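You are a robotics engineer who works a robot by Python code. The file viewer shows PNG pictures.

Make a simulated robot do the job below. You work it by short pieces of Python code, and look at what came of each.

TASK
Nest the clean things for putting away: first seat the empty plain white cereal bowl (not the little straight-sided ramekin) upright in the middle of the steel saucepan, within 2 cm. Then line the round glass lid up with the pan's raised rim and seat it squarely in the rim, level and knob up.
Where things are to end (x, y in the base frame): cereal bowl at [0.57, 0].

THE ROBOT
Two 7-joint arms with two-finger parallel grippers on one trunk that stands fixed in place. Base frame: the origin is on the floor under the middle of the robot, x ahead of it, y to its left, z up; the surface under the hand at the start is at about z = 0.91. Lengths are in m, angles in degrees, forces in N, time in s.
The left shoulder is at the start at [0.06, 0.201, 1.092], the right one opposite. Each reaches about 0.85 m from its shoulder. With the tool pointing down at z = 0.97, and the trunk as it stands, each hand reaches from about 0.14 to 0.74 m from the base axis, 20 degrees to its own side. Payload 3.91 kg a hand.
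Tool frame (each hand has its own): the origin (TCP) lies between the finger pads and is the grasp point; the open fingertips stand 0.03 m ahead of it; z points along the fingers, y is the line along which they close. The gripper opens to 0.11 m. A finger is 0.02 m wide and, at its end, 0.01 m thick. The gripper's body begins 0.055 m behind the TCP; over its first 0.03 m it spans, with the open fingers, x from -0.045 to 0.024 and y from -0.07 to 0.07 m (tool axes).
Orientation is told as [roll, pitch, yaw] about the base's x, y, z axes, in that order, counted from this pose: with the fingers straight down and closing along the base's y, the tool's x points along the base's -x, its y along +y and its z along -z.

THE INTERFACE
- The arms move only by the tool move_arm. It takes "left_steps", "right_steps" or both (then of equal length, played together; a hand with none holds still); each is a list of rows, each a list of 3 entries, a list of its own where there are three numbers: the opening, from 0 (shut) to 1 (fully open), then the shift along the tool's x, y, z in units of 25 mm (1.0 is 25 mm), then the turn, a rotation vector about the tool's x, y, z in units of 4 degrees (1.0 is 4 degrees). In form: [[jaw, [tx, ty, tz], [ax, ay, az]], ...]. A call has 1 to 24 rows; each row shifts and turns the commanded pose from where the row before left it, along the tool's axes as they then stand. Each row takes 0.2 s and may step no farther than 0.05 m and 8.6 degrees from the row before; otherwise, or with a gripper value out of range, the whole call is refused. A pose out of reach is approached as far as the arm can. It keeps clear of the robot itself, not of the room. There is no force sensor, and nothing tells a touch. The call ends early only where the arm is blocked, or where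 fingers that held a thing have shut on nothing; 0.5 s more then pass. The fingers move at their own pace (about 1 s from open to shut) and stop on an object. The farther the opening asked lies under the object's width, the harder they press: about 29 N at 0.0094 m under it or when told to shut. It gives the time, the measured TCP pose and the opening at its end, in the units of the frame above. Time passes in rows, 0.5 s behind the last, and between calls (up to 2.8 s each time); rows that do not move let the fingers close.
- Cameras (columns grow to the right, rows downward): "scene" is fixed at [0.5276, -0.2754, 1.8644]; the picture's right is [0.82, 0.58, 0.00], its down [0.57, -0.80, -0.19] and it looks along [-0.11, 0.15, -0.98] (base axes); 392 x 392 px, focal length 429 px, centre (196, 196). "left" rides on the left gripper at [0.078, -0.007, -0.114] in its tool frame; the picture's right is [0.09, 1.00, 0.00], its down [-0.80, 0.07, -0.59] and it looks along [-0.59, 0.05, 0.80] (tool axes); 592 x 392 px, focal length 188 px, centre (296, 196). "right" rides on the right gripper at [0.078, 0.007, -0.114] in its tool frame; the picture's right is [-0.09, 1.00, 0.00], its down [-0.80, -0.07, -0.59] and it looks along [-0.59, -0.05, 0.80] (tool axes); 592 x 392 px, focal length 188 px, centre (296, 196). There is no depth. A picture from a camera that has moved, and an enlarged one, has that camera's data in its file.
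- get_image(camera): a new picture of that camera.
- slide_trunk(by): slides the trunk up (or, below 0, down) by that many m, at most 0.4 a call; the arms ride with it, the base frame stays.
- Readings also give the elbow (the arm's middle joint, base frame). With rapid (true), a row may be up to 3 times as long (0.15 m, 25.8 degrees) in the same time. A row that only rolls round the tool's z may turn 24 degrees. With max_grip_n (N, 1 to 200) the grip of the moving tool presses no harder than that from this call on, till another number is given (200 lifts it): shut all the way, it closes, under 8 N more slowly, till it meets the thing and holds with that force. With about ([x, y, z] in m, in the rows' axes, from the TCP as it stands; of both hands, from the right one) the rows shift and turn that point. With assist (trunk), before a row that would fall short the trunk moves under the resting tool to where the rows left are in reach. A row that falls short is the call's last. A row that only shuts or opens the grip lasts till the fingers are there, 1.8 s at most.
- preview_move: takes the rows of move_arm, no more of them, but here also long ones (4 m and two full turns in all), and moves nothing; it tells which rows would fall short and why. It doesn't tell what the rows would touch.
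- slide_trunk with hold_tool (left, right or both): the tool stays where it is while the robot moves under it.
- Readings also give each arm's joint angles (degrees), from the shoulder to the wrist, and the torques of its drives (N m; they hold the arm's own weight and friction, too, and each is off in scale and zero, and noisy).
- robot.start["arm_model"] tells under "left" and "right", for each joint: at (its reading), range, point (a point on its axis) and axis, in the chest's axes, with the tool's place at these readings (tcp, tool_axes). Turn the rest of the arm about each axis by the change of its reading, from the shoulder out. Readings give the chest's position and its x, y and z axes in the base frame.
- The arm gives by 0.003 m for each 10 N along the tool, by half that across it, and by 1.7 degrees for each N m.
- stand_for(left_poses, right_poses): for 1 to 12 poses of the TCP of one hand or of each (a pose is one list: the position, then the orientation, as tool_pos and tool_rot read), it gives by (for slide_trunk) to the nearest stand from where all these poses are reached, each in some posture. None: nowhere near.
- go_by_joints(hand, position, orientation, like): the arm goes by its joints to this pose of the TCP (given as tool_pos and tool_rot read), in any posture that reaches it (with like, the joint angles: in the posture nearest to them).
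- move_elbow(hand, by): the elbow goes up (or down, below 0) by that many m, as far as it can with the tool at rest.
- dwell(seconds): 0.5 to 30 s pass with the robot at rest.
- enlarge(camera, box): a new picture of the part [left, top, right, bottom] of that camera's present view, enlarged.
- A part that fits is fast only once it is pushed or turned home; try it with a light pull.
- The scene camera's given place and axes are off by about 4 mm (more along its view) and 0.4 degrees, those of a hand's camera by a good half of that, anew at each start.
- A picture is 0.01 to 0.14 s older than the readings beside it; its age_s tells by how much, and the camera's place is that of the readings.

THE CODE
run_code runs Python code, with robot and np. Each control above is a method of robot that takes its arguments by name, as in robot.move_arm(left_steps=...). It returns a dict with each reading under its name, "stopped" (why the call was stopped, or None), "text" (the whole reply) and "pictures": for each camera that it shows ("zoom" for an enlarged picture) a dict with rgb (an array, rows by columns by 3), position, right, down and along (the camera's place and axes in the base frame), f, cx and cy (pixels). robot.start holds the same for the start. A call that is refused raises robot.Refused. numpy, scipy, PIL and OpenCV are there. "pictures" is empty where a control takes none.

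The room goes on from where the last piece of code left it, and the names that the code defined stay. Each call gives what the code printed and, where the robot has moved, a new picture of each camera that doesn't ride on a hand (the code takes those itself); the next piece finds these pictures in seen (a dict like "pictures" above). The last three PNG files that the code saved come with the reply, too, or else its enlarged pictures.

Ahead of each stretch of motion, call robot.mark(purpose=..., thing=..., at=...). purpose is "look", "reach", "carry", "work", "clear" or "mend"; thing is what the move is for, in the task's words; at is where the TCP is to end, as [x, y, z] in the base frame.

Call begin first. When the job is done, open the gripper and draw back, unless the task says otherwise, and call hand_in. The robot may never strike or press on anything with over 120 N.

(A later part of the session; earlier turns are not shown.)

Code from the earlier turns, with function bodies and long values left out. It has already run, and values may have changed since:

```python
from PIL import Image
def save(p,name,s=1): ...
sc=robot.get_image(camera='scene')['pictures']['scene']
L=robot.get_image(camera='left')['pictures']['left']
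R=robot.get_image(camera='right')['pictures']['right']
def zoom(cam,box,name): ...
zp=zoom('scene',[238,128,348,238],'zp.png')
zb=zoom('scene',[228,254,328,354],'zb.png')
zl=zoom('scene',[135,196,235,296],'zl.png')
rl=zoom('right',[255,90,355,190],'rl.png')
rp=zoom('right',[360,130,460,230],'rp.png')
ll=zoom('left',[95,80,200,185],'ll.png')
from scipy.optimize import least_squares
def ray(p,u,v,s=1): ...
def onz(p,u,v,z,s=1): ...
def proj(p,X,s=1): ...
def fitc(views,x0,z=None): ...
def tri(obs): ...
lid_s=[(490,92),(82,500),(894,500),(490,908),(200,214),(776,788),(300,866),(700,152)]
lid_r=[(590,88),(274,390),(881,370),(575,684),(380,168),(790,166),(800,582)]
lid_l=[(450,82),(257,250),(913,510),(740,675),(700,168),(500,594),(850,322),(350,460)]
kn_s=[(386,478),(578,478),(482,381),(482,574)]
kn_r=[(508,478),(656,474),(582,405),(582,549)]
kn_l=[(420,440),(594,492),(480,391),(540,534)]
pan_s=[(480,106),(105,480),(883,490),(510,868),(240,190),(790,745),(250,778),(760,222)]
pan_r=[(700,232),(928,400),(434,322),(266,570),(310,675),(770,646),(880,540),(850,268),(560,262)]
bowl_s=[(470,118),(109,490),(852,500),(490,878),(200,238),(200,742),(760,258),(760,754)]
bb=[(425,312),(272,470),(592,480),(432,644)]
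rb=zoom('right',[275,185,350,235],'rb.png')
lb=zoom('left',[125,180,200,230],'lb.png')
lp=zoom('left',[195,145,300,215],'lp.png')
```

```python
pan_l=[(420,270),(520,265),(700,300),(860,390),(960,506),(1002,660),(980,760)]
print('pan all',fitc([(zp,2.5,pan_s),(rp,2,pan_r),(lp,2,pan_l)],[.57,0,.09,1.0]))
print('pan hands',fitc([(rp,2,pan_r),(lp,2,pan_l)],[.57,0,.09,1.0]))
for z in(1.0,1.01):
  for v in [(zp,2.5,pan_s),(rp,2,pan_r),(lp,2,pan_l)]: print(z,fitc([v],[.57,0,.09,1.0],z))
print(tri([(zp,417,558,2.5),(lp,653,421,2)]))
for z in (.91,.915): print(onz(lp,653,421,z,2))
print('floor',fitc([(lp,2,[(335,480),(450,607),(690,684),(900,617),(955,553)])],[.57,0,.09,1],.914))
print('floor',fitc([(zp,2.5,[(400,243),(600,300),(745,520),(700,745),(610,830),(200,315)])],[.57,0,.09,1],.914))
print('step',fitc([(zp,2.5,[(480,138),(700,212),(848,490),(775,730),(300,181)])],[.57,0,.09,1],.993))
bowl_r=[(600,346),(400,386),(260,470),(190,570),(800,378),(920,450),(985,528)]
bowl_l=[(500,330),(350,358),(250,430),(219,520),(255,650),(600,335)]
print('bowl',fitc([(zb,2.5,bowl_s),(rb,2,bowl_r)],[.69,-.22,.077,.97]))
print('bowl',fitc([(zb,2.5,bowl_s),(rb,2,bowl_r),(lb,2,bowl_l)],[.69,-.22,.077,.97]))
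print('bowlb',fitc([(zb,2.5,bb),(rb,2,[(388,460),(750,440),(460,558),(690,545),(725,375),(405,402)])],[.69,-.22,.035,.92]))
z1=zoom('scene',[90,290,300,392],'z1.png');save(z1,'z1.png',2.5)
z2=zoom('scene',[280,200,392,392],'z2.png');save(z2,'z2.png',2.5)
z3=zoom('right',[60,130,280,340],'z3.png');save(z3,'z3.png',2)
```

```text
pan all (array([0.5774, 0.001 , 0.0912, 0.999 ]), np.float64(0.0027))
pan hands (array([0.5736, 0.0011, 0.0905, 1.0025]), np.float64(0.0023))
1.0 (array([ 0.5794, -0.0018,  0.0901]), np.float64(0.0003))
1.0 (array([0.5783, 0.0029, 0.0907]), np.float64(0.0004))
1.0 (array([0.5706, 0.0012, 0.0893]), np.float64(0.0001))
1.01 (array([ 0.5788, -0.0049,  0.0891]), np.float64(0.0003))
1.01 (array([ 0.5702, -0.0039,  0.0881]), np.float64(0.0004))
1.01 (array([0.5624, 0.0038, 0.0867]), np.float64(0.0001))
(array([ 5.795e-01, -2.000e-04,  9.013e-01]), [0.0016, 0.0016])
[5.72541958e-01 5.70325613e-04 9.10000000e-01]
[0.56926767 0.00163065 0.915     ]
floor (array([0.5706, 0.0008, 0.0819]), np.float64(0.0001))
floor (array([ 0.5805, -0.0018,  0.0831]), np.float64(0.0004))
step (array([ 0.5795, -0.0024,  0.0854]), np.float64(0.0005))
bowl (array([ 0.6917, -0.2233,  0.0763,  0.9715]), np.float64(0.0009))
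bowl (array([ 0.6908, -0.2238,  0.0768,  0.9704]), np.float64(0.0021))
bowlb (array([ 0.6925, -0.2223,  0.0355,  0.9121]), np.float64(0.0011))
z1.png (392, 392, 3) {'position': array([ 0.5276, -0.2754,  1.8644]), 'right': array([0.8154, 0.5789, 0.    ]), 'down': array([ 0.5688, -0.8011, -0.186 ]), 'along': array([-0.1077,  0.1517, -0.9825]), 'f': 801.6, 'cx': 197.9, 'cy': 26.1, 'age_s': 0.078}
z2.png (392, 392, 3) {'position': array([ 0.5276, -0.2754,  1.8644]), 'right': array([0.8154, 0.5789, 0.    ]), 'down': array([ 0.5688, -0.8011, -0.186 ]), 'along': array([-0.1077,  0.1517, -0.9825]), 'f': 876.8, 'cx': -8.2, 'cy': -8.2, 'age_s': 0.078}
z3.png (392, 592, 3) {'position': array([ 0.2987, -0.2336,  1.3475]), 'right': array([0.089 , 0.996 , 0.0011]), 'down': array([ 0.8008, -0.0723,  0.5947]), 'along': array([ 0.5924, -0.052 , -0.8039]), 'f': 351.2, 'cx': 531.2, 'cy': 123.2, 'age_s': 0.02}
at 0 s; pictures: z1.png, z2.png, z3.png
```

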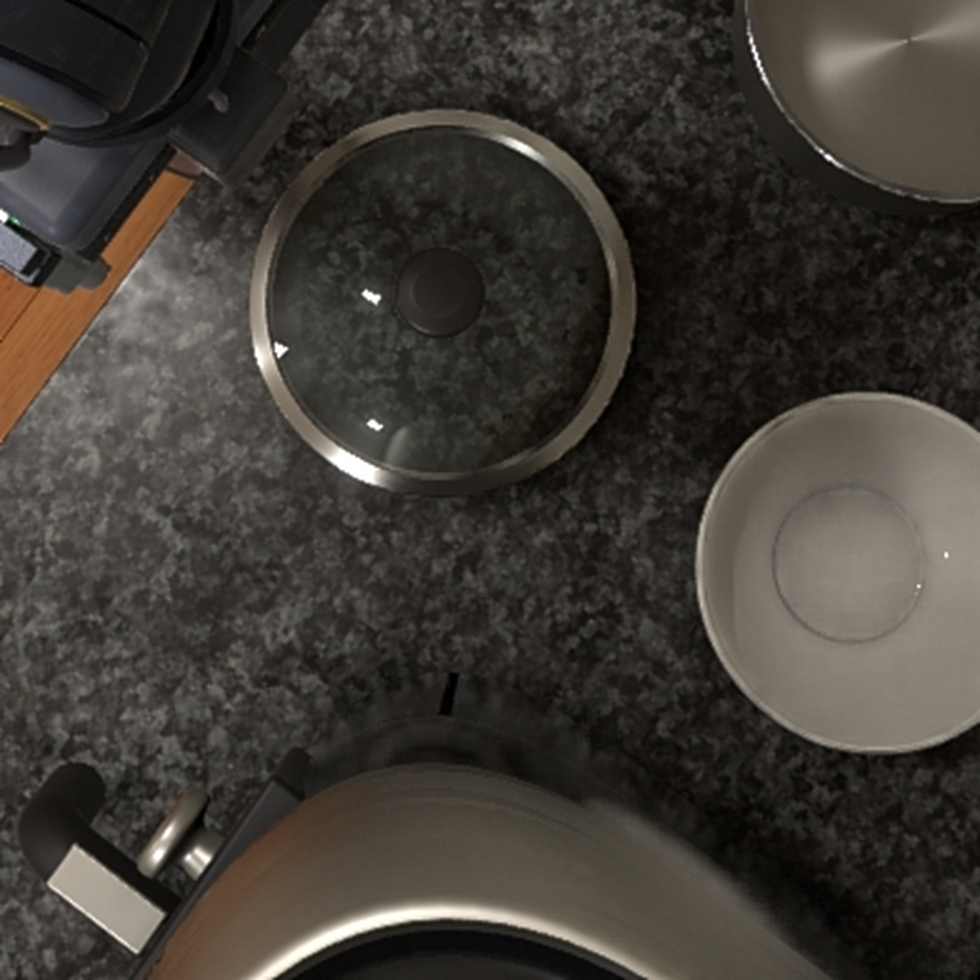

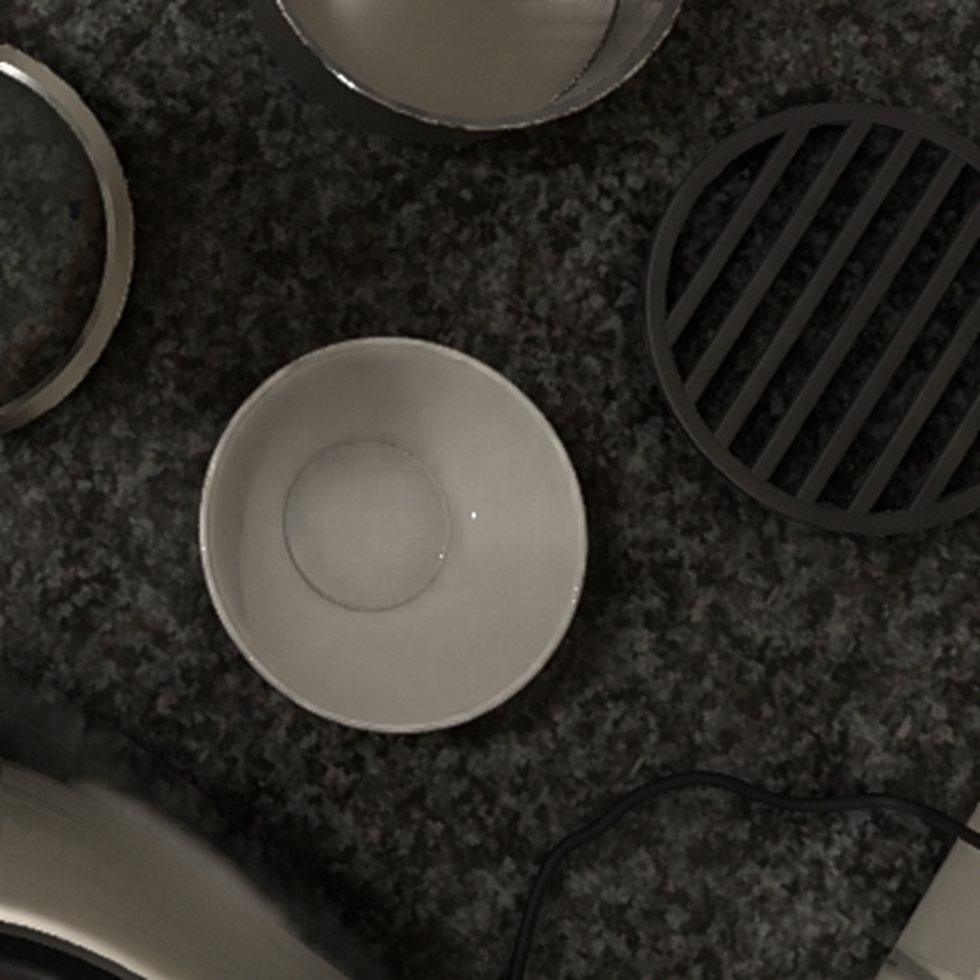

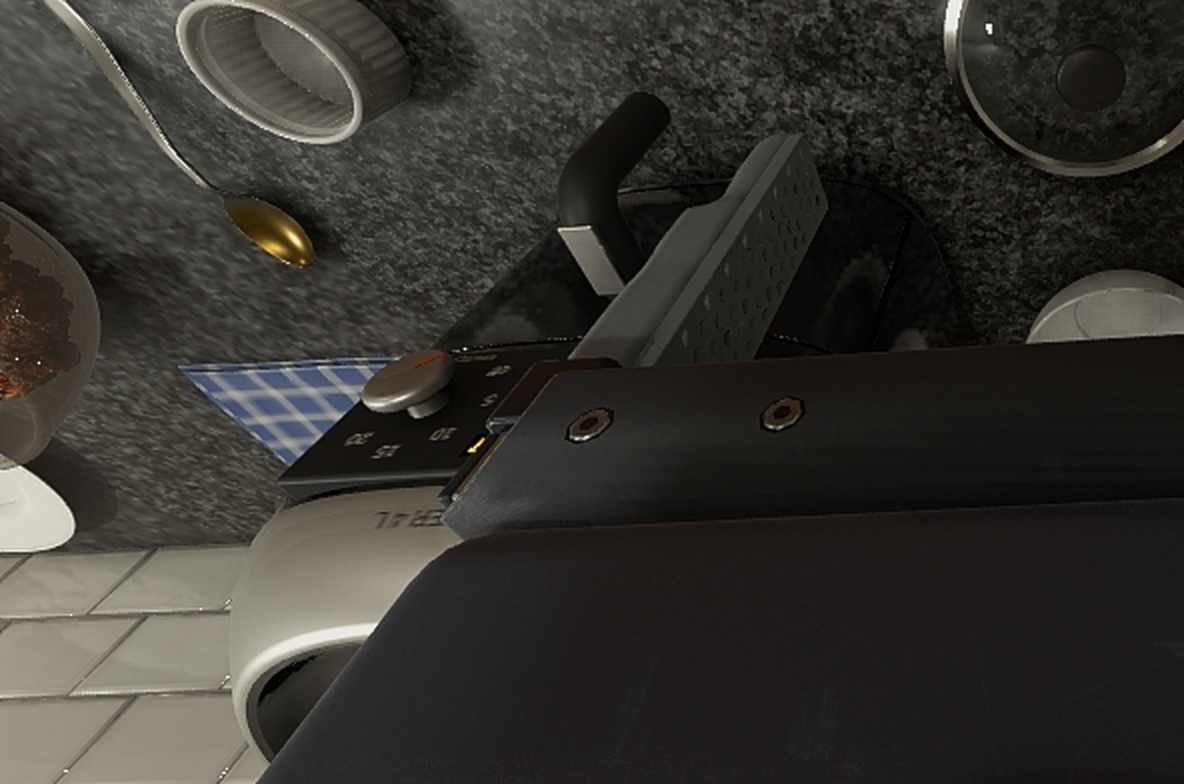

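```python
from scipy.spatial.transform import Rotation as Rot
R0=np.diag([-1.,1,-1])
def Rm(rpy): return Rot.from_euler('xyz',rpy,degrees=True).as_matrix()@R0
def rpy(M): return Rot.from_matrix(M@R0.T).as_euler('xyz',degrees=True)
st=robot.start
Pr=np.array(st['right_tool_pos']);Mr=Rm(st['right_tool_rot'])
Pl=np.array(st['left_tool_pos']);Ml=Rm(st['left_tool_rot'])
def tplane(p,u,v,s,P,M,ax,val):
    o,d=ray(p,u,v,s);o=M.T@(o-P);d=M.T@d
    return np.round(o+d*(val-o[ax])/d[ax],4)
print('inner face')
for uv in [(214,198),(192,360),(272,520),(352,672),(550,655),(400,450)]: print(uv,tplane(rp,*uv,2,Pr,Mr,1,0.055))
print('side')
for uv in [(245,195),(275,191),(305,197),(325,215),(360,268),(395,315),(435,323),(470,326),(520,378),(570,445),(612,485),(745,635),(580,652)]: print(uv,tplane(rp,*uv,2,Pr,Mr,0,0.01),tplane(rp,*uv,2,Pr,Mr,0,0.012))
rf=zoom('right',[345,145,435,225],'rf.png');save(rf,'rf.png',2)
sf=zoom('scene',[205,10,270,75],'sf.png');save(sf,'sf.png',2.5)
# bowl silhouette
g=rb['rgb'].astype(float).mean(2)
import cv2
gs=cv2.GaussianBlur(g,(0,0),0.8)
sil=[]
for u in range(94,492,6):
    col=gs[:,u]; 
    # search upward from guess
    vg=np.interp(u*2,[180,220,280,350,450,590,700,800,880,940,990],[578,490,405,345,292,268,283,327,386,455,530])/2
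    a=int(vg)-8; gr=np.gradient(col)[a:a+16]; k=np.argmax(gr)
    sil.append((u+.5,a+k+.5))
print(fitc([(rb,2,bowl_r)],[.69,-.22,.077,.97],0.9715))
c=np.array([0.6917,-0.2215])
for z in np.arange(0.972,0.915,-0.004):
    rr=np.array([np.hypot(*(onz(rb,u,v,z)[:2]-c)) for u,v in sil]); n=len(rr)//2
    print(round(z,3),rr[:n].min().round(4),rr[n:].min().round(4),rr[:n].argmin(),rr[n:].argmin()+n)
```

```text
inner face
(214, 198) [0.0057 0.055  0.0337]
(192, 360) [-0.0149  0.055   0.0343]
(272, 520) [-0.0157  0.055   0.0041]
(352, 672) [-0.0156  0.055  -0.0184]
(550, 655) [ 0.0086  0.055  -0.043 ]
(400, 450) [ 0.0077  0.055  -0.0178]
side
(245, 195) [0.01   0.0552 0.0251] [0.012  0.0537 0.021 ]
(275, 191) [0.01   0.0583 0.0254] [0.012  0.0568 0.0213]
(305, 197) [0.01   0.0607 0.0235] [0.012  0.0591 0.0194]
(325, 215) [0.01   0.0612 0.0192] [0.012  0.0596 0.0153]
(360, 268) [0.01   0.0606 0.008 ] [0.012  0.059  0.0044]
(395, 315) [ 0.01    0.0605 -0.0009] [ 0.012   0.0589 -0.0042]
(435, 323) [ 0.01    0.0632 -0.0027] [ 0.012   0.0615 -0.006 ]
(470, 326) [ 0.01    0.0658 -0.0037] [ 0.012   0.064  -0.0069]
(520, 378) [ 0.01    0.0662 -0.0123] [ 0.012   0.0644 -0.0153]
(570, 445) [ 0.01    0.0656 -0.0219] [ 0.012   0.0639 -0.0247]
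(612, 485) [ 0.01    0.0662 -0.0272] [ 0.012   0.0644 -0.0298]
(745, 635) [ 0.01    0.0664 -0.0438] [ 0.012   0.0646 -0.0459]
(580, 652) [ 0.01    0.0559 -0.0443] [ 0.012   0.0544 -0.0464]
rf.png (392, 592, 3) {'position': array([ 0.2987, -0.2336,  1.3475]), 'right': array([0.089 , 0.996 , 0.0011]), 'down': array([ 0.8008, -0.0723,  0.5947]), 'along': array([ 0.5924, -0.052 , -0.8039]), 'f': 922.0, 'cx': -164.6, 'cy': 249.9, 'age_s': 0.02}
sf.png (392, 392, 3) {'position': array([ 0.5276, -0.2754,  1.8644]), 'right': array([0.8154, 0.5789, 0.    ]), 'down': array([ 0.5688, -0.8011, -0.186 ]), 'along': array([-0.1077,  0.1517, -0.9825]), 'f': 2589.8, 'cx': -54.3, 'cy': 1121.7, 'age_s': 0.078}
(array([ 0.6907, -0.2219,  0.0754]), np.float64(0.0002))
0.972 0.0771 0.0764 1 66
0.968 0.0758 0.0756 1 66
0.964 0.0746 0.0749 1 65
0.96 0.0736 0.0741 1 64
0.956 0.0728 0.0731 1 61
0.952 0.0722 0.0718 1 61
0.948 0.071 0.0702 5 55
0.944 0.0691 0.0682 10 55
0.94 0.0668 0.0662 11 50
0.936 0.0642 0.0636 22 47
0.932 0.0612 0.061 22 42
0.928 0.058 0.0579 31 35
0.924 0.0548 0.0547 31 35
0.92 0.0516 0.0516 31 35
0.916 0.0484 0.0485 31 35
at 0 s; pictures: rf.png, sf.png
```

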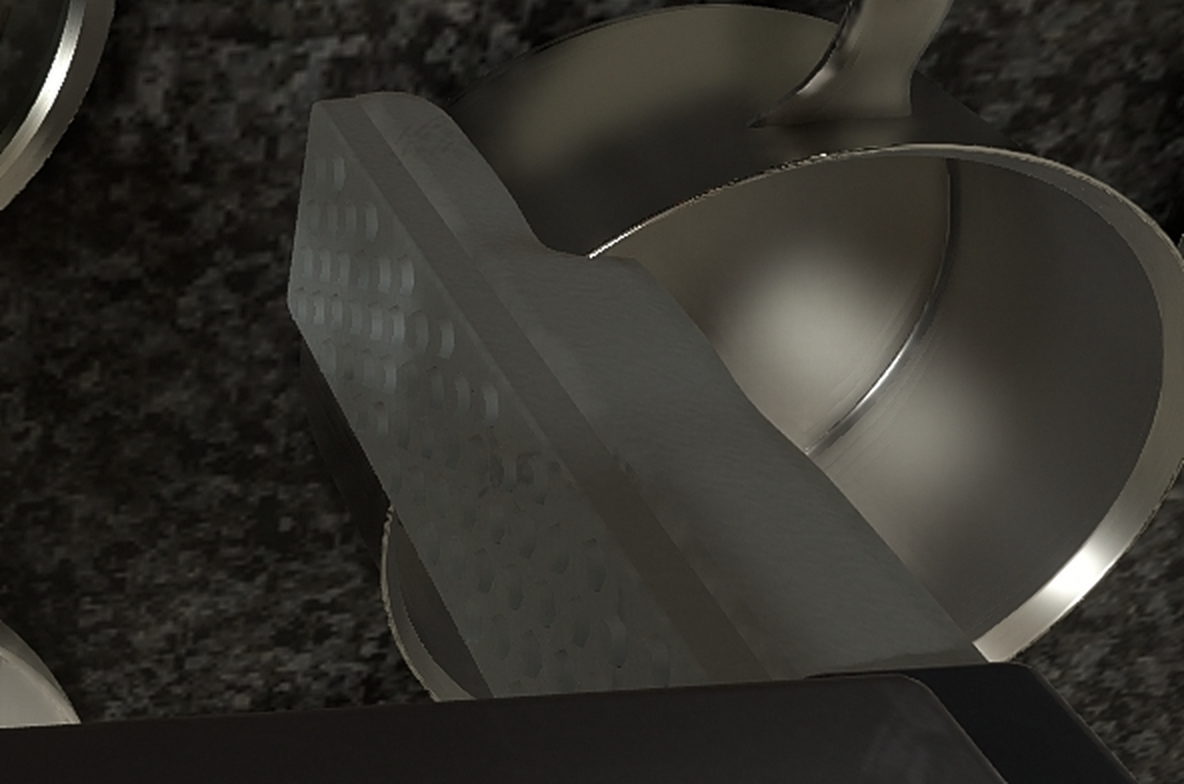

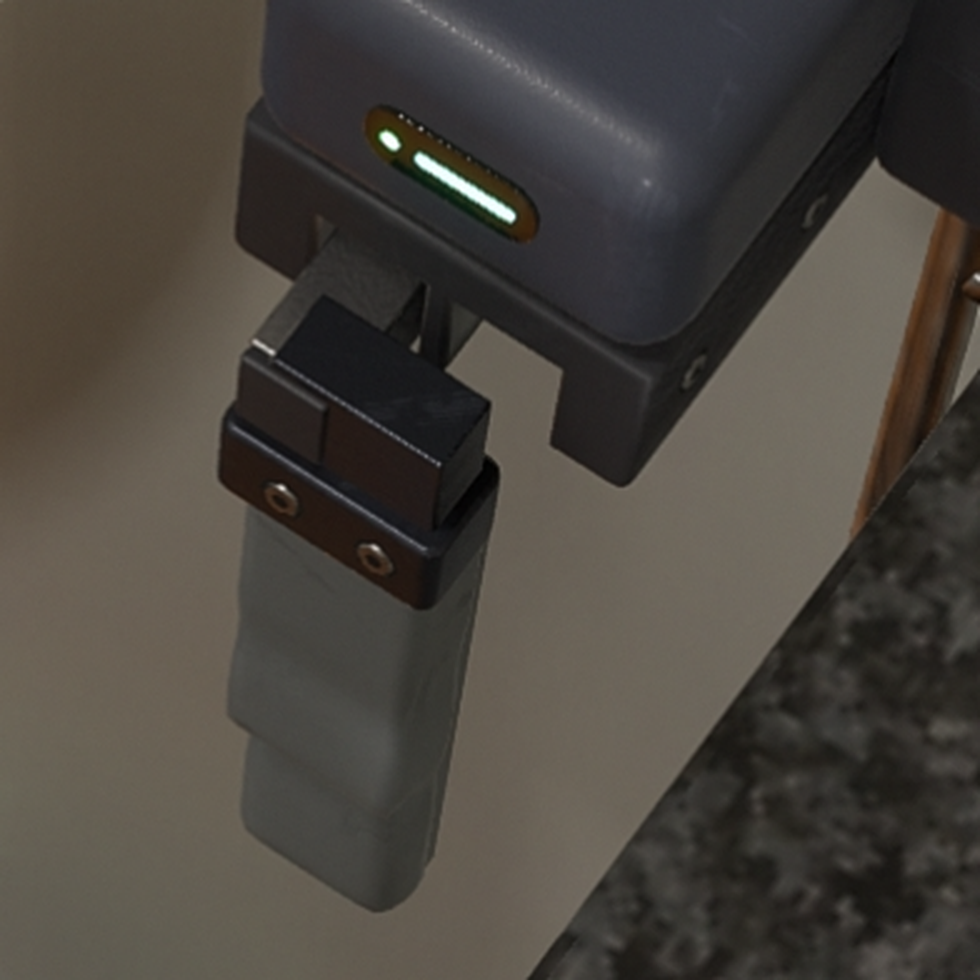

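```python
print('fryer base (scene)',[np.round(onz(z1,u,v,0.908,2.5),3) for u,v in [(452,672),(580,740),(330,735)]])
print('fryer base (right)',[np.round(onz(z3,u,v,0.91,2),3) for u,v in [(700,182),(850,182),(910,205),(945,260),(965,335)]])
print('fryer base (left)',[np.round(onz(L,u,v,0.91,2),3) for u,v in [(60,308),(180,322),(240,370),(275,420)]])
for z in (1.1,1.15,1.2): print('fryer top',z,[np.round(onz(z1,u,v,z,2.5),3) for u,v in [(300,795),(450,765),(600,805),(750,890),(850,975)]])
print('handle end',tri([(sc,485,288,2.5),(L,470,160,2),(R,909,125,2)]))
print('fryer handle',tri([(z1,75,845,2.5),(z3,594,226,2)]))
from scipy.spatial.transform import Slerp
def pose_tilt(az,alpha):
    u=np.array([np.cos(np.radians(az)),np.sin(np.radians(az)),0]);a=np.radians(alpha)
    zt=-np.cos(a)*np.array([0,0,1.])-np.sin(a)*u
    yt=-np.cos(a)*u+np.sin(a)*np.array([0,0,1.])
    return np.column_stack([np.cross(yt,zt),yt,zt]),u
def rows_from(P,M,poses):
    rows=[]
    for Q,N,j in poses:
        t=M.T@(Q-P)/0.025; a=Rot.from_matrix(M.T@N).as_rotvec(degrees=True)/4
        rows.append([float(np.clip(j,0,1)),[float(x) for x in t],[float(x) for x in a]]); P,M=Q,N
    return rows
def ease(s): return s*s*(3-2*s)
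def bez(pts,s):
    pts=[np.array(p,float) for p in pts]
    while len(pts)>1: pts=[(1-s)*a+s*b for a,b in zip(pts,pts[1:])]
    return pts[0]
def slerp(M,N,s): return M@Rot.from_rotvec(Rot.from_matrix(M.T@N).as_rotvec()*s).as_matrix()
def path(ctrl,M,N,j0,j1,n):
    return [(bez(ctrl,ease(i/n)),slerp(M,N,ease(i/n)),j0+(j1-j0)*ease(i/n)) for i in range(1,n+1)]
AZ=198
Mg,u=pose_tilt(AZ,13)
cb=np.array([0.691,-0.2225,0.9715])
rim=cb+u*0.0743
Pg=rim+Mg[:,2]*(0.019-0.03)
Ppre=Pg-Mg[:,2]*0.055
print(rpy(Mg),Pg,Ppre)
ps=path([Pr,Pr+[0.13,0,-0.03],Ppre-Mg[:,2]*0.08,Ppre],Mr,Mg,1,0.36,15)
print(robot.preview_move(right_steps=rows_from(Pr,Mr,ps+[(Pg+(Ppre-Pg)/2,Mg,.36),(Pg,Mg,.36)]))['text'])
```

```text
fryer base (scene) [array([ 0.571, -0.37 ,  0.908]), array([ 0.636, -0.361,  0.908]), array([ 0.542, -0.425,  0.908])]
fryer base (right) [array([ 0.54 , -0.518,  0.91 ]), array([ 0.549, -0.41 ,  0.91 ]), array([ 0.573, -0.371,  0.91 ]), array([ 0.626, -0.355,  0.91 ]), array([ 0.707, -0.353,  0.91 ])]
fryer base (left) [array([ 0.538, -0.545,  0.91 ]), array([ 0.544, -0.408,  0.91 ]), array([ 0.613, -0.366,  0.91 ]), array([ 0.704, -0.355,  0.91 ])]
fryer top 1.1 [array([ 0.542, -0.418,  1.1  ]), array([ 0.581, -0.378,  1.1  ]), array([ 0.633, -0.358,  1.1  ]), array([ 0.694, -0.351,  1.1  ]), array([ 0.739, -0.354,  1.1  ])]
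fryer top 1.15 [array([ 0.541, -0.409,  1.15 ]), array([ 0.577, -0.372,  1.15 ]), array([ 0.626, -0.353,  1.15 ]), array([ 0.683, -0.346,  1.15 ]), array([ 0.725, -0.349,  1.15 ])]
fryer top 1.2 [array([ 0.54, -0.4 ,  1.2 ]), array([ 0.574, -0.365,  1.2  ]), array([ 0.619, -0.347,  1.2  ]), array([ 0.672, -0.341,  1.2  ]), array([ 0.711, -0.343,  1.2  ])]
handle end (array([3.2620e-01, 3.0000e-04, 1.0011e+00]), [0.0032, 0.0024, 0.0026])
fryer handle (array([ 0.4835, -0.4926,  1.0495]), [0.0001, 0.0001])
[ 13.   0. -72.] [ 0.61798315 -0.24622461  0.98221807] [ 0.60621638 -0.25004787  1.03580842]
every row is in reach
at 0 s; pictures: scene
```

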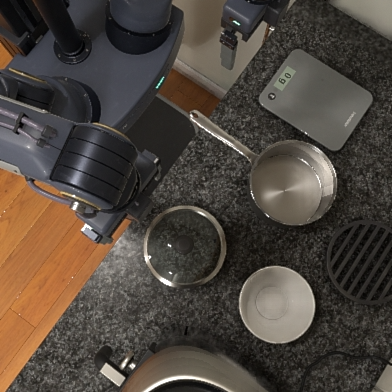

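```python
def show(r):
    print({k:r[k] for k in r if k.startswith('right') or k in('time','stopped','chest position')})
def cur(r): return np.array(r['right_tool_pos']),Rm(r['right_tool_rot'])
robot.mark(purpose='reach',thing='cereal bowl',at=[float(x) for x in Pg])
r=robot.move_arm(right_steps=rows_from(Pr,Mr,ps)); show(r)
Pc,Mc=ps[-1][0],ps[-1][1]
r1=r
R1=robot.get_image(camera='right')['pictures']['right'];save(R1,'R1.png',2)
print({k:v for k,v in R1.items() if k!='rgb'})
```

```text
{'stopped': None, 'time': 4.2, 'right_tool_pos': [0.6052, -0.2507, 1.0381], 'right_tool_rot': [13.1, -0.1, -72.2], 'right_grip_width': 0.0403, 'right_joint angles': [-5.9, 37.9, -11.6, 72.8, -9.7, 56.7, 71.9], 'right_joint torques': [-4.21, -16.32, 2.26, -5.44, 0.07, -0.29, -0.04], 'right_elbow': [0.2662, -0.2761, 1.3523], "right joints allow a turn about the tool's z of": [130.0, -270.0], 'chest position': [0.0016, 0.0001, 1.0923]}
{'position': array([ 0.5637, -0.1833,  1.1509]), 'right': array([0.9511, 0.2128, 0.2239]), 'down': array([ 0.0513, -0.8236,  0.5648]), 'along': array([ 0.3045, -0.5257, -0.7942]), 'f': 188.2, 'cx': 296.0, 'cy': 196.0, 'age_s': 0.021}
at 4 s; pictures: scene, R1.png
```

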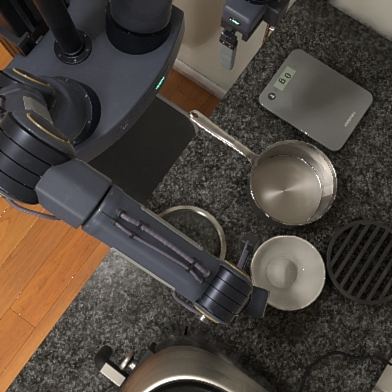

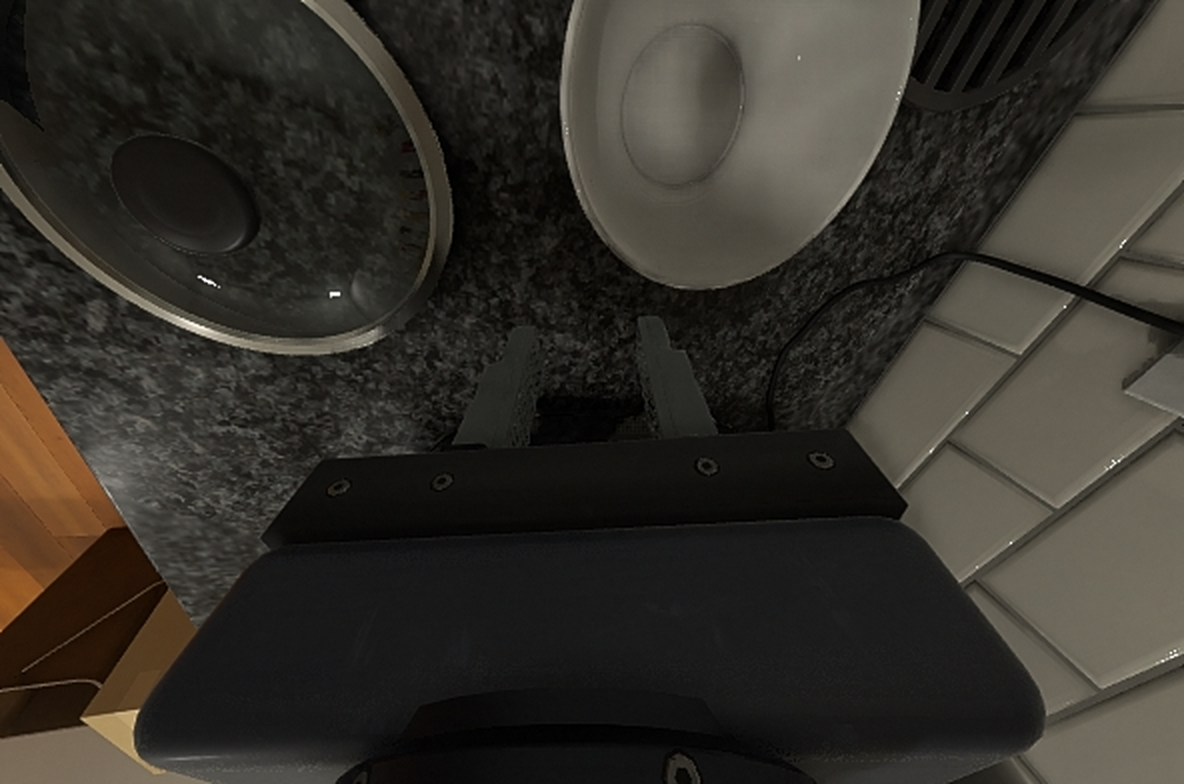

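```python
zb2=zoom('scene',[240,222,340,322],'zb2.png');save(zb2,'zb2.png',2.5)
rb2=zoom('right',[270,0,470,150],'rb2.png');save(rb2,'rb2.png',2)
sc2=robot.get_image(camera='scene')['pictures']['scene'];save(sc2,'sc2.png',2.5)
```

```text
zb2.png (392, 392, 3) {'position': array([ 0.5276, -0.2754,  1.8644]), 'right': array([0.8154, 0.5789, 0.    ]), 'down': array([ 0.5688, -0.8011, -0.186 ]), 'along': array([-0.1077,  0.1517, -0.9825]), 'f': 1683.4, 'cx': -172.5, 'cy': -101.9, 'age_s': 0.112}
rb2.png (392, 592, 3) {'position': array([ 0.5637, -0.1833,  1.1509]), 'right': array([0.9511, 0.2128, 0.2239]), 'down': array([ 0.0513, -0.8236,  0.5648]), 'along': array([ 0.3045, -0.5257, -0.7942]), 'f': 491.7, 'cx': 102.6, 'cy': 512.2, 'age_s': 0.021}
at 4 s; pictures: zb2.png, rb2.png, sc2.png
```

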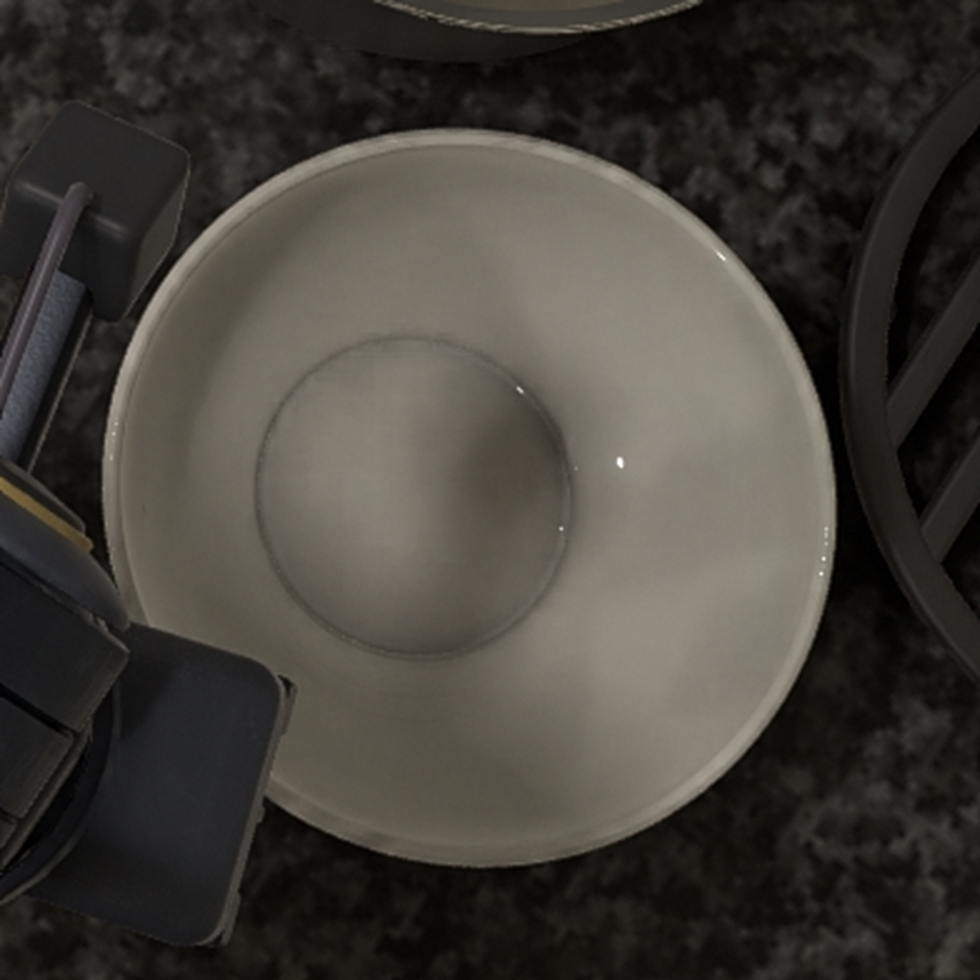

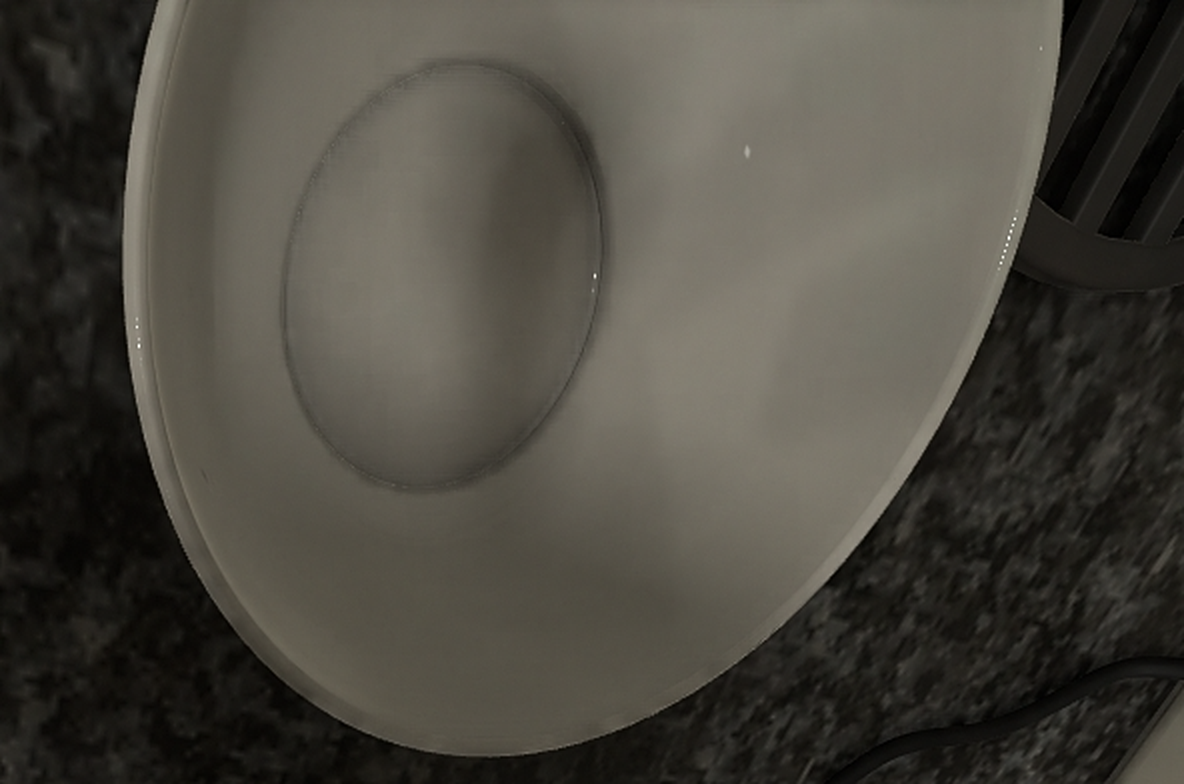

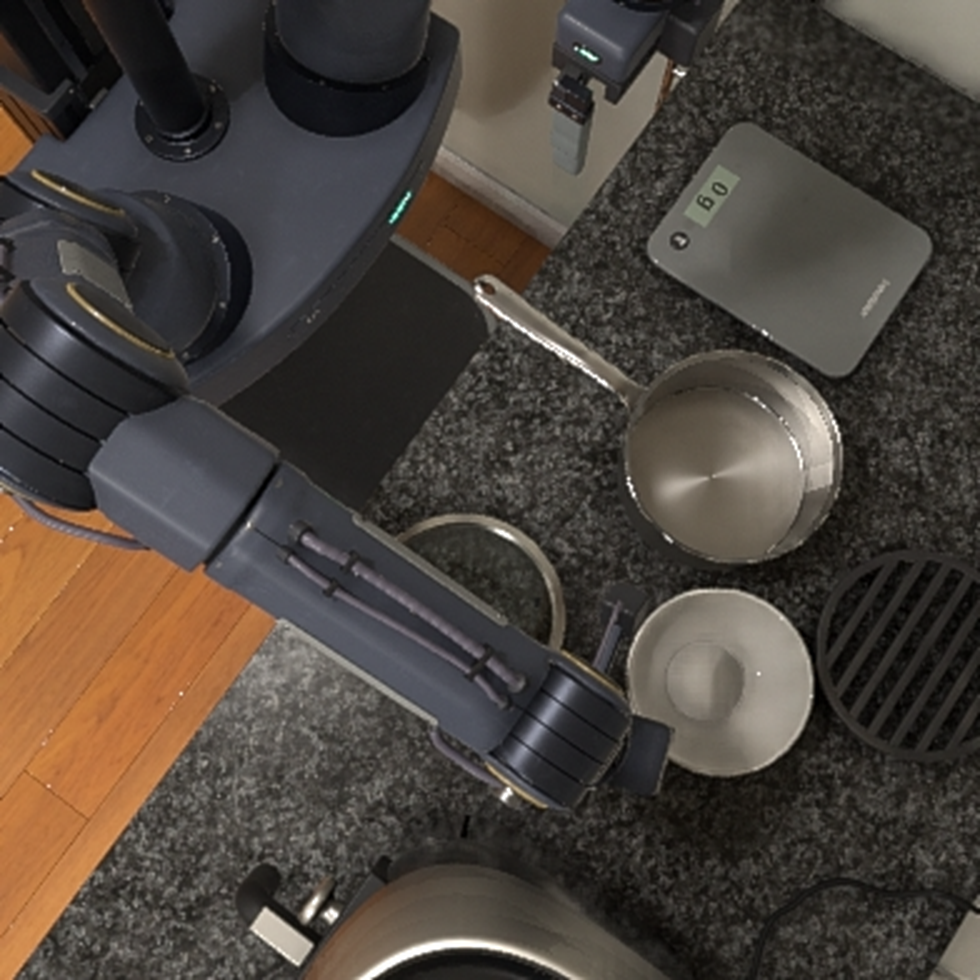

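```python
b2_s=[(450,128),(103,480),(836,505),(485,866),(200,232),(725,240),(740,752),(300,817)]
b2_r=[(158,5),(122,250),(160,505),(270,672),(495,757),(760,645),(925,455),(1010,272),(1063,20)]
print(fitc([(zb2,2.5,b2_s),(rb2,2,b2_r)],[.68,-.16,.077,.97]))
for z in (.965,.97,.975):
    print(z,fitc([(zb2,2.5,b2_s)],[.68,-.16,.077,.97],z),fitc([(rb2,2,b2_r)],[.68,-.16,.077,.97],z))
bb2_s=[(405,335),(256,490),(573,505),(420,659)]
bb2_r=[(465,61),(283,315),(604,240),(420,491),(330,145),(550,405)]
print(fitc([(zb2,2.5,bb2_s),(rb2,2,bb2_r)],[.68,-.16,.035,.92]))
rl2=zoom('right',[0,0,240,190],'rl2.png');save(rl2,'rl2.png',2)
rf2=zoom('right',[220,145,370,235],'rf2.png')
Image.fromarray(np.clip(rf2['rgb']*2.0,0,255).astype('uint8')).resize((1184,784),Image.LANCZOS).save('rf2.png')
lk=zoom('left',[112,122,160,160],'lk.png')
Image.fromarray(np.clip(lk['rgb']*2.5,0,255).astype('uint8')).resize((1184,784),Image.LANCZOS).save('lk.png')
```

```text
(array([ 0.6726, -0.1569,  0.0785,  0.9662]), np.float64(0.0027))
0.965 (array([ 0.6757, -0.1569,  0.0768]), np.float64(0.0003)) (array([ 0.6709, -0.154 ,  0.0813]), np.float64(0.0004))
0.97 (array([ 0.6749, -0.1575,  0.0764]), np.float64(0.0003)) (array([ 0.668 , -0.1548,  0.0791]), np.float64(0.0004))
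0.975 (array([ 0.6741, -0.1582,  0.076 ]), np.float64(0.0003)) (array([ 0.6651, -0.1556,  0.0769]), np.float64(0.0004))
(array([ 0.6779, -0.1532,  0.0382,  0.8869]), np.float64(0.0019))
rl2.png (392, 592, 3) {'position': array([ 0.5637, -0.1833,  1.1509]), 'right': array([0.9511, 0.2128, 0.2239]), 'down': array([ 0.0513, -0.8236,  0.5648]), 'along': array([ 0.3045, -0.5257, -0.7942]), 'f': 388.2, 'cx': 610.7, 'cy': 404.4, 'age_s': 0.021}
rf2.png (392, 592, 3) {'position': array([ 0.5637, -0.1833,  1.1509]), 'right': array([0.9511, 0.2128, 0.2239]), 'down': array([ 0.0513, -0.8236,  0.5648]), 'along': array([ 0.3045, -0.5257, -0.7942]), 'f': 742.6, 'cx': 299.9, 'cy': 219.7, 'age_s': 0.021}
lk.png (392, 592, 3) {'position': array([0.2864, 0.0932, 1.3473]), 'right': array([-8.95e-02,  9.96e-01,  7.00e-04]), 'down': array([0.8021, 0.0717, 0.5929]), 'along': array([ 0.5905,  0.0536, -0.8052]), 'f': 1941.0, 'cx': 1946.5, 'cy': 763.4, 'age_s': 0.03}
at 4 s; pictures: rl2.png, rf2.png, lk.png
```

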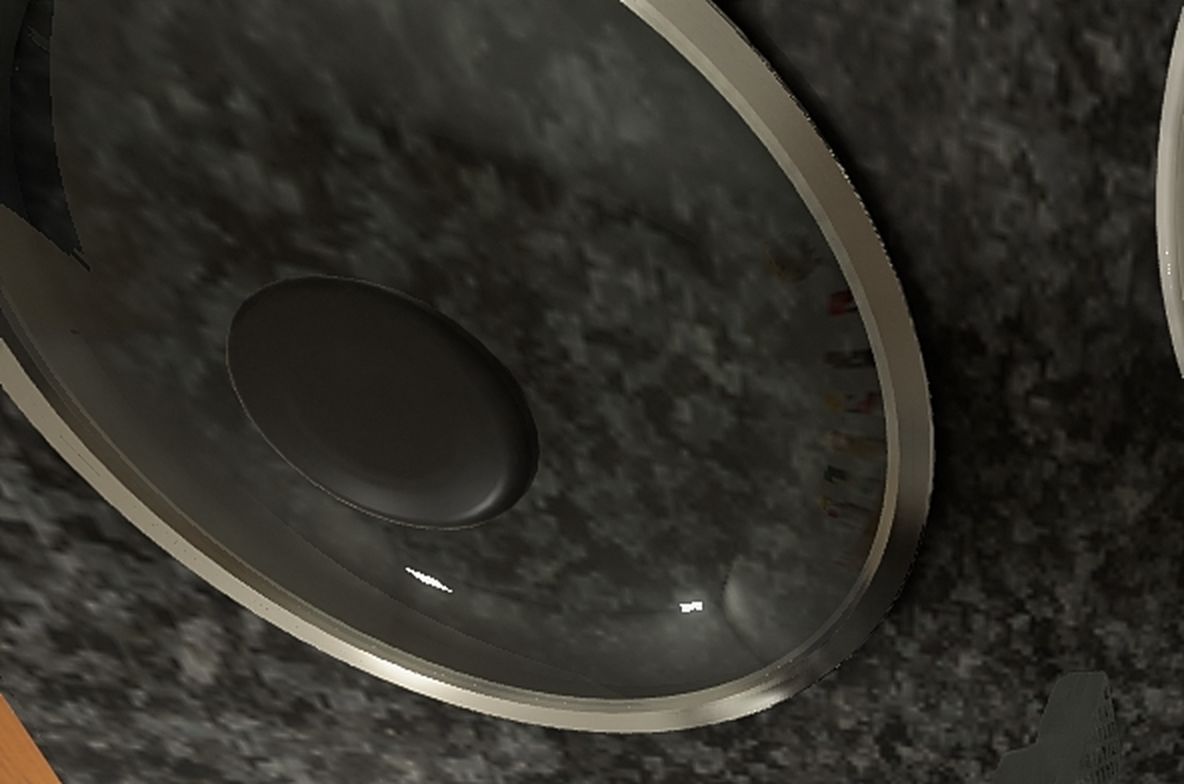

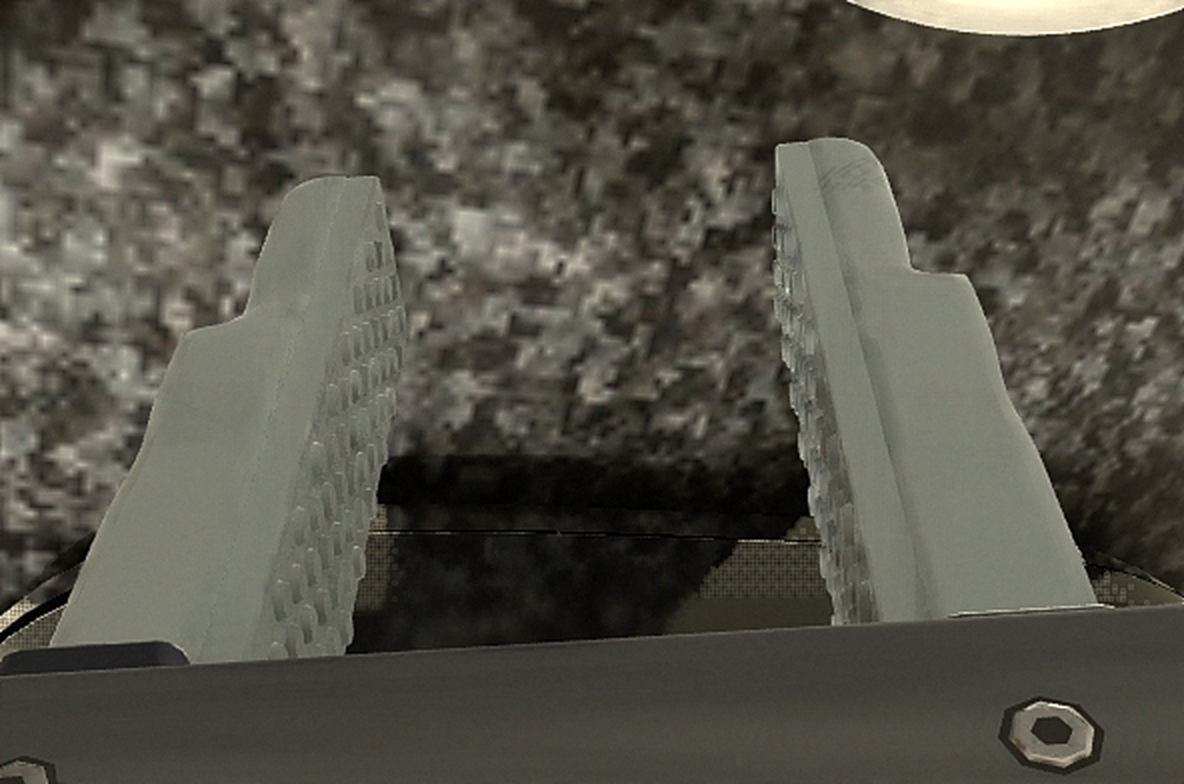

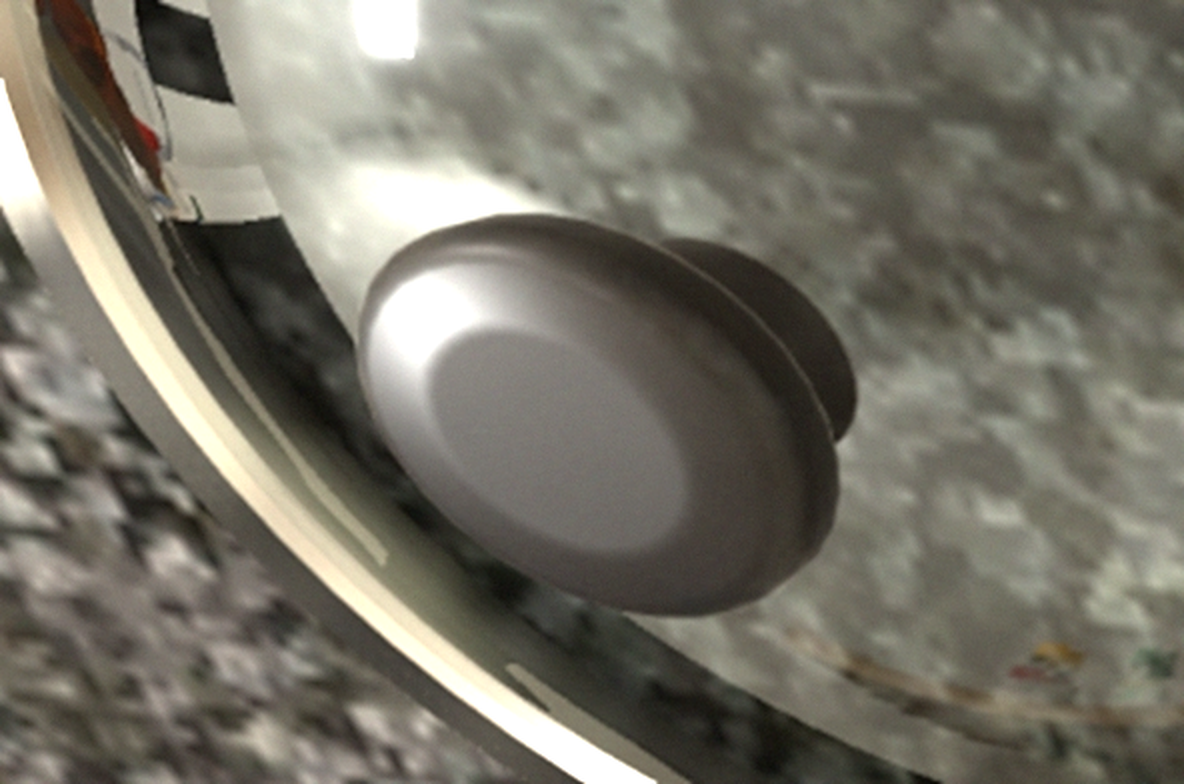

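```python
P1,M1=cur(r1)
lid_r2=[(712,2),(840,168),(915,330),(934,470),(790,700),(640,733),(420,692),(200,573),(3,388)]
kn_r2=[(226,355),(325,276),(538,445),(445,529),(300,472),(460,325)]
# views: name -> (pic, cam, station)
V={'zp':(zp,'s',None),'zb':(zb,'s',None),'zl':(zl,'s',None),'zb2':(zb2,'s',None),'sc':(sc,'s',None),
   'rl':(rl,'r',0),'rp':(rp,'r',0),'rb':(rb,'r',0),'R':(R,'r',0),'rb2':(rb2,'r',1),'rl2':(rl2,'r',1),
   'll':(ll,'l',None),'lp':(lp,'l',None),'lb':(lb,'l',None),'L':(L,'l',None)}
G0=dict(px=.575,py=0,pr=.09,pz=1.0,fr=.082,fz=.912,bx=.69,by=-.222,br=.076,bz=.971,b2x=.67,b2y=-.155,bbr=.035,bbz=.916,lx=.465,ly=-.232,lr=.091,lz=.915,kr=.0205,kz=.955,tx=.01,tz=.03,ty=0.)
C=[(('px','py','pr','pz'),'zp',2.5,pan_s),(('px','py','pr','pz'),'rp',2,pan_r),(('px','py','pr','pz'),'lp',2,pan_l),
   (('px','py','fr','fz'),'lp',2,[(335,480),(450,607),(690,684),(900,617),(955,553)]),(('px','py','fr','fz'),'zp',2.5,[(400,243),(600,300),(745,520),(700,745),(610,830),(200,315)]),
   (('bx','by','br','bz'),'zb',2.5,bowl_s),(('bx','by','br','bz'),'rb',2,bowl_r),(('bx','by','br','bz'),'lb',2,bowl_l),
   (('bx','by','bbr','bbz'),'zb',2.5,bb),(('bx','by','bbr','bbz'),'rb',2,[(388,460),(750,440),(460,558),(690,545),(725,375),(405,402)]),
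   (('b2x','b2y','br','bz'),'zb2',2.5,b2_s),(('b2x','b2y','br','bz'),'rb2',2,b2_r),
   (('b2x','b2y','bbr','bbz'),'zb2',2.5,bb2_s),(('b2x','b2y','bbr','bbz'),'rb2',2,bb2_r),
   (('lx','ly','lr','lz'),'zl',2.5,lid_s),(('lx','ly','lr','lz'),'rl',2,lid_r),(('lx','ly','lr','lz'),'ll',2,lid_l[:5]+lid_l[6:7]),(('lx','ly','lr','lz'),'rl2',2,lid_r2),
   (('lx','ly','kr','kz'),'zl',2.5,kn_s),(('lx','ly','kr','kz'),'rl',2,kn_r),(('lx','ly','kr','kz'),'ll',2,kn_l),(('lx','ly','kr','kz'),'rl2',2,kn_r2)]
def adj(p,d):
    A=np.column_stack([p['right'],p['down'],p['along']]);B=A@Rot.from_rotvec(d[3:6]).as_matrix()
    q=dict(p);q.update(position=p['position']+A@d[:3],right=B[:,0],down=B[:,1],along=B[:,2]);return q
def bundle(ns):
    keys=list(G0)
    def unpack(x):
        g=dict(zip(keys,x));y=x[len(keys):].reshape(-1,6);return g,dict(s=y[0],l=y[1],r=y[2]),y[3:]
    def res(x,verbose=False):
        g,cam,stn=unpack(x);r=[]
        Q={k:(adj(p,cam[c]+(stn[s] if s is not None else 0))) for k,(p,c,s) in V.items()}
        for (a,b,c,d),v,s,pts in C:
            e=[np.hypot(*(onz(Q[v],uu,vv,g[d],s)[:2]-[g[a],g[b]]))-g[c] for uu,vv in pts]
            if verbose: print(c,v,np.round(np.array(e)*1000,1))
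            r+=list(np.array(e)/0.0005)
        for p,P,M,uv,X in [(rf2,P1,M1,(378,177),(g['tx'],-.0201-g['ty'],g['tz'])),(rf2,P1,M1,(777,146),(g['tx'],.0201+g['ty'],g['tz'])),(rf,Pr,Mr,(313,103),(g['tx'],.055+g['ty'],g['tz'])),(rf,Pr,Mr,(288,297),(-g['tx'],.055+g['ty'],g['tz']))]:
            e=(proj(adj(p,cam['r']),P+M@np.array(X),2)-uv)
            if verbose: print(e.round(1))
            r+=list(e/4)
        r+=[(g['tx']-.01)/.001,(g['tz']-.03)/.002,g['ty']/.0005]
        r+=list(cam['s']/[.003,.003,.006,.005,.005,.005])
        for c in 'lr': r+=list(cam[c]/[.002,.002,.003,.003,.003,.003])
        for s in stn: r+=list(s/[.0008,.0008,.0008,.002,.002,.002])
        return np.array(r)
    f=least_squares(res,np.r_[list(G0.values()),np.zeros(18+6*ns)],x_scale=0.001,loss='soft_l1',f_scale=2)
    res(f.x,True);g,cam,stn=unpack(f.x)
    sd=np.sqrt(np.diag(np.linalg.inv(f.jac.T@f.jac)))
    print({k:(round(float(v),4),round(float(s),4)) for (k,v),s in zip(g.items(),sd)});print({k:v.round(4) for k,v in cam.items()},stn.round(4))
    return g,cam,stn
g,cam,stn=bundle(2)
q=adj(rf2,cam['r'])
for uv in [(378,177),(290,195),(245,315),(185,335),(130,470),(55,640),(777,146),(878,165),(912,268),(965,275),(1010,405),(1095,600),(875,618),(275,650)]: print(uv,tplane(q,*uv,2,P1,M1,0,g['tx']))
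```

```text
pr zp [ 0.3 -0.3 -0.3  0.1 -0.3 -0.4  0.8 -0.3]
pr rp [ 0.6 -0.2 -0.   0.3 -0.6  0.1  0.3 -0.  -0.6]
pr lp [ 0.2 -0.   0.   0.  -0.  -0.   0.3]
fr lp [-0.  -0.1  0.  -0.1 -0.5]
fr zp [-0.4  0.3  0.4  0.6 -0.3  0. ]
br zb [-0.2  0.   0.4 -0.3 -0.   0.5  0.2 -0.5]
br rb [ 0.3  0.1  0.2 -0.5  0.1 -0.7 -0.8]
br lb [ 0.1 -0.1 -0.  -0.   0.2  0.3]
bbr zb [ 0.4 -0.3  0.2  0.2]
bbr rb [ 0.4  0.2 -0.2  0.2  0.1 -0.2]
br zb2 [-0.5  0.1  0.3 -0.1  0.3  0.4 -0.5 -0.1]
br rb2 [-0.4 -0.   0.8  0.2 -0.4 -0.4  0.6  0.2 -0.1]
bbr zb2 [ 0.2 -0.   0.1  0.5]
bbr rb2 [-0.2 -0.5 -0.1  0.2 -0.3 -1.2]
lr zl [ 0.2  0.1 -0.1 -0.1  0.2  0.1  0.6 -0.1]
lr rl [ 0.1 -0.1 -0.5  0.2 -0.7  0.3 -0.8]
lr ll [-0.4  0.1  0.3  0.6  0.4 -0.2]
lr rl2 [ 0.1 -0.5 -0.1  0.2  0.4  0.1 -0.3 -0.4  0.3]
kr zl [-0.6 -0.6 -0.5 -0.6]
kr rl [-0.7 -0.6  0.  -0.2]
kr ll [ 1.   1.2 -0.  -0.2]
kr rl2 [ 0.8 -0.1  0.5 -0.3  0.7  1. ]
[ 2.  -2.2]
[-7.8 -1.3]
[1.8 1.9]
[2.  0.3]
{'px': (0.5709, 0.0012), 'py': (0.0013, 0.001), 'pr': (0.0892, 0.0003), 'pz': (1.0028, 0.0021), 'fr': (0.0824, 0.0004), 'fz': (0.9165, 0.0023), 'bx': (0.6807, 0.0013), 'by': (-0.2195, 0.0009), 'br': (0.075, 0.0003), 'bz': (0.9782, 0.0021), 'b2x': (0.664, 0.0012), 'b2y': (-0.154, 0.0008), 'bbr': (0.0346, 0.0002), 'bbz': (0.9198, 0.0023), 'lx': (0.4604, 0.0009), 'ly': (-0.2294, 0.0008), 'lr': (0.0902, 0.0003), 'lz': (0.9195, 0.0021), 'kr': (0.021, 0.0002), 'kz': (0.9623, 0.0021), 'tx': (0.0093, 0.0002), 'tz': (0.0304, 0.0015), 'ty': (0.0005, 0.0004)}
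{'s': array([ 0.0013, -0.002 ,  0.007 ,  0.0072, -0.0052,  0.002 ]), 'l': array([-0.0004,  0.0019, -0.0028, -0.0009,  0.0014,  0.0024]), 'r': array([ 0.0019, -0.0018, -0.0002,  0.0022,  0.0004, -0.0031])} [[ 0.0001 -0.     -0.0001  0.001  -0.0009 -0.0008]
 [-0.0002  0.0001  0.0003 -0.0003  0.0006 -0.0008]]
(378, 177) [ 0.0093 -0.0208  0.0299]
(290, 195) [ 0.0093 -0.0298  0.0272]
(245, 315) [ 0.0093 -0.0298  0.0033]
(185, 335) [ 0.0093 -0.0348  0.0005]
(130, 470) [ 0.0093 -0.0346 -0.0196]
(55, 640) [ 0.0093 -0.0348 -0.0389]
(777, 146) [0.0093 0.0214 0.0299]
(878, 165) [0.0093 0.031  0.0238]
(912, 268) [0.0093 0.031  0.003 ]
(965, 275) [0.0093 0.0353 0.0011]
(1010, 405) [ 0.0093  0.0349 -0.0188]
(1095, 600) [ 0.0093  0.0356 -0.0412]
(875, 618) [ 0.0093  0.0212 -0.0416]
(275, 650) [ 0.0093 -0.0189 -0.0412]
at 4 s; pictures: none, as the robot has not moved
```

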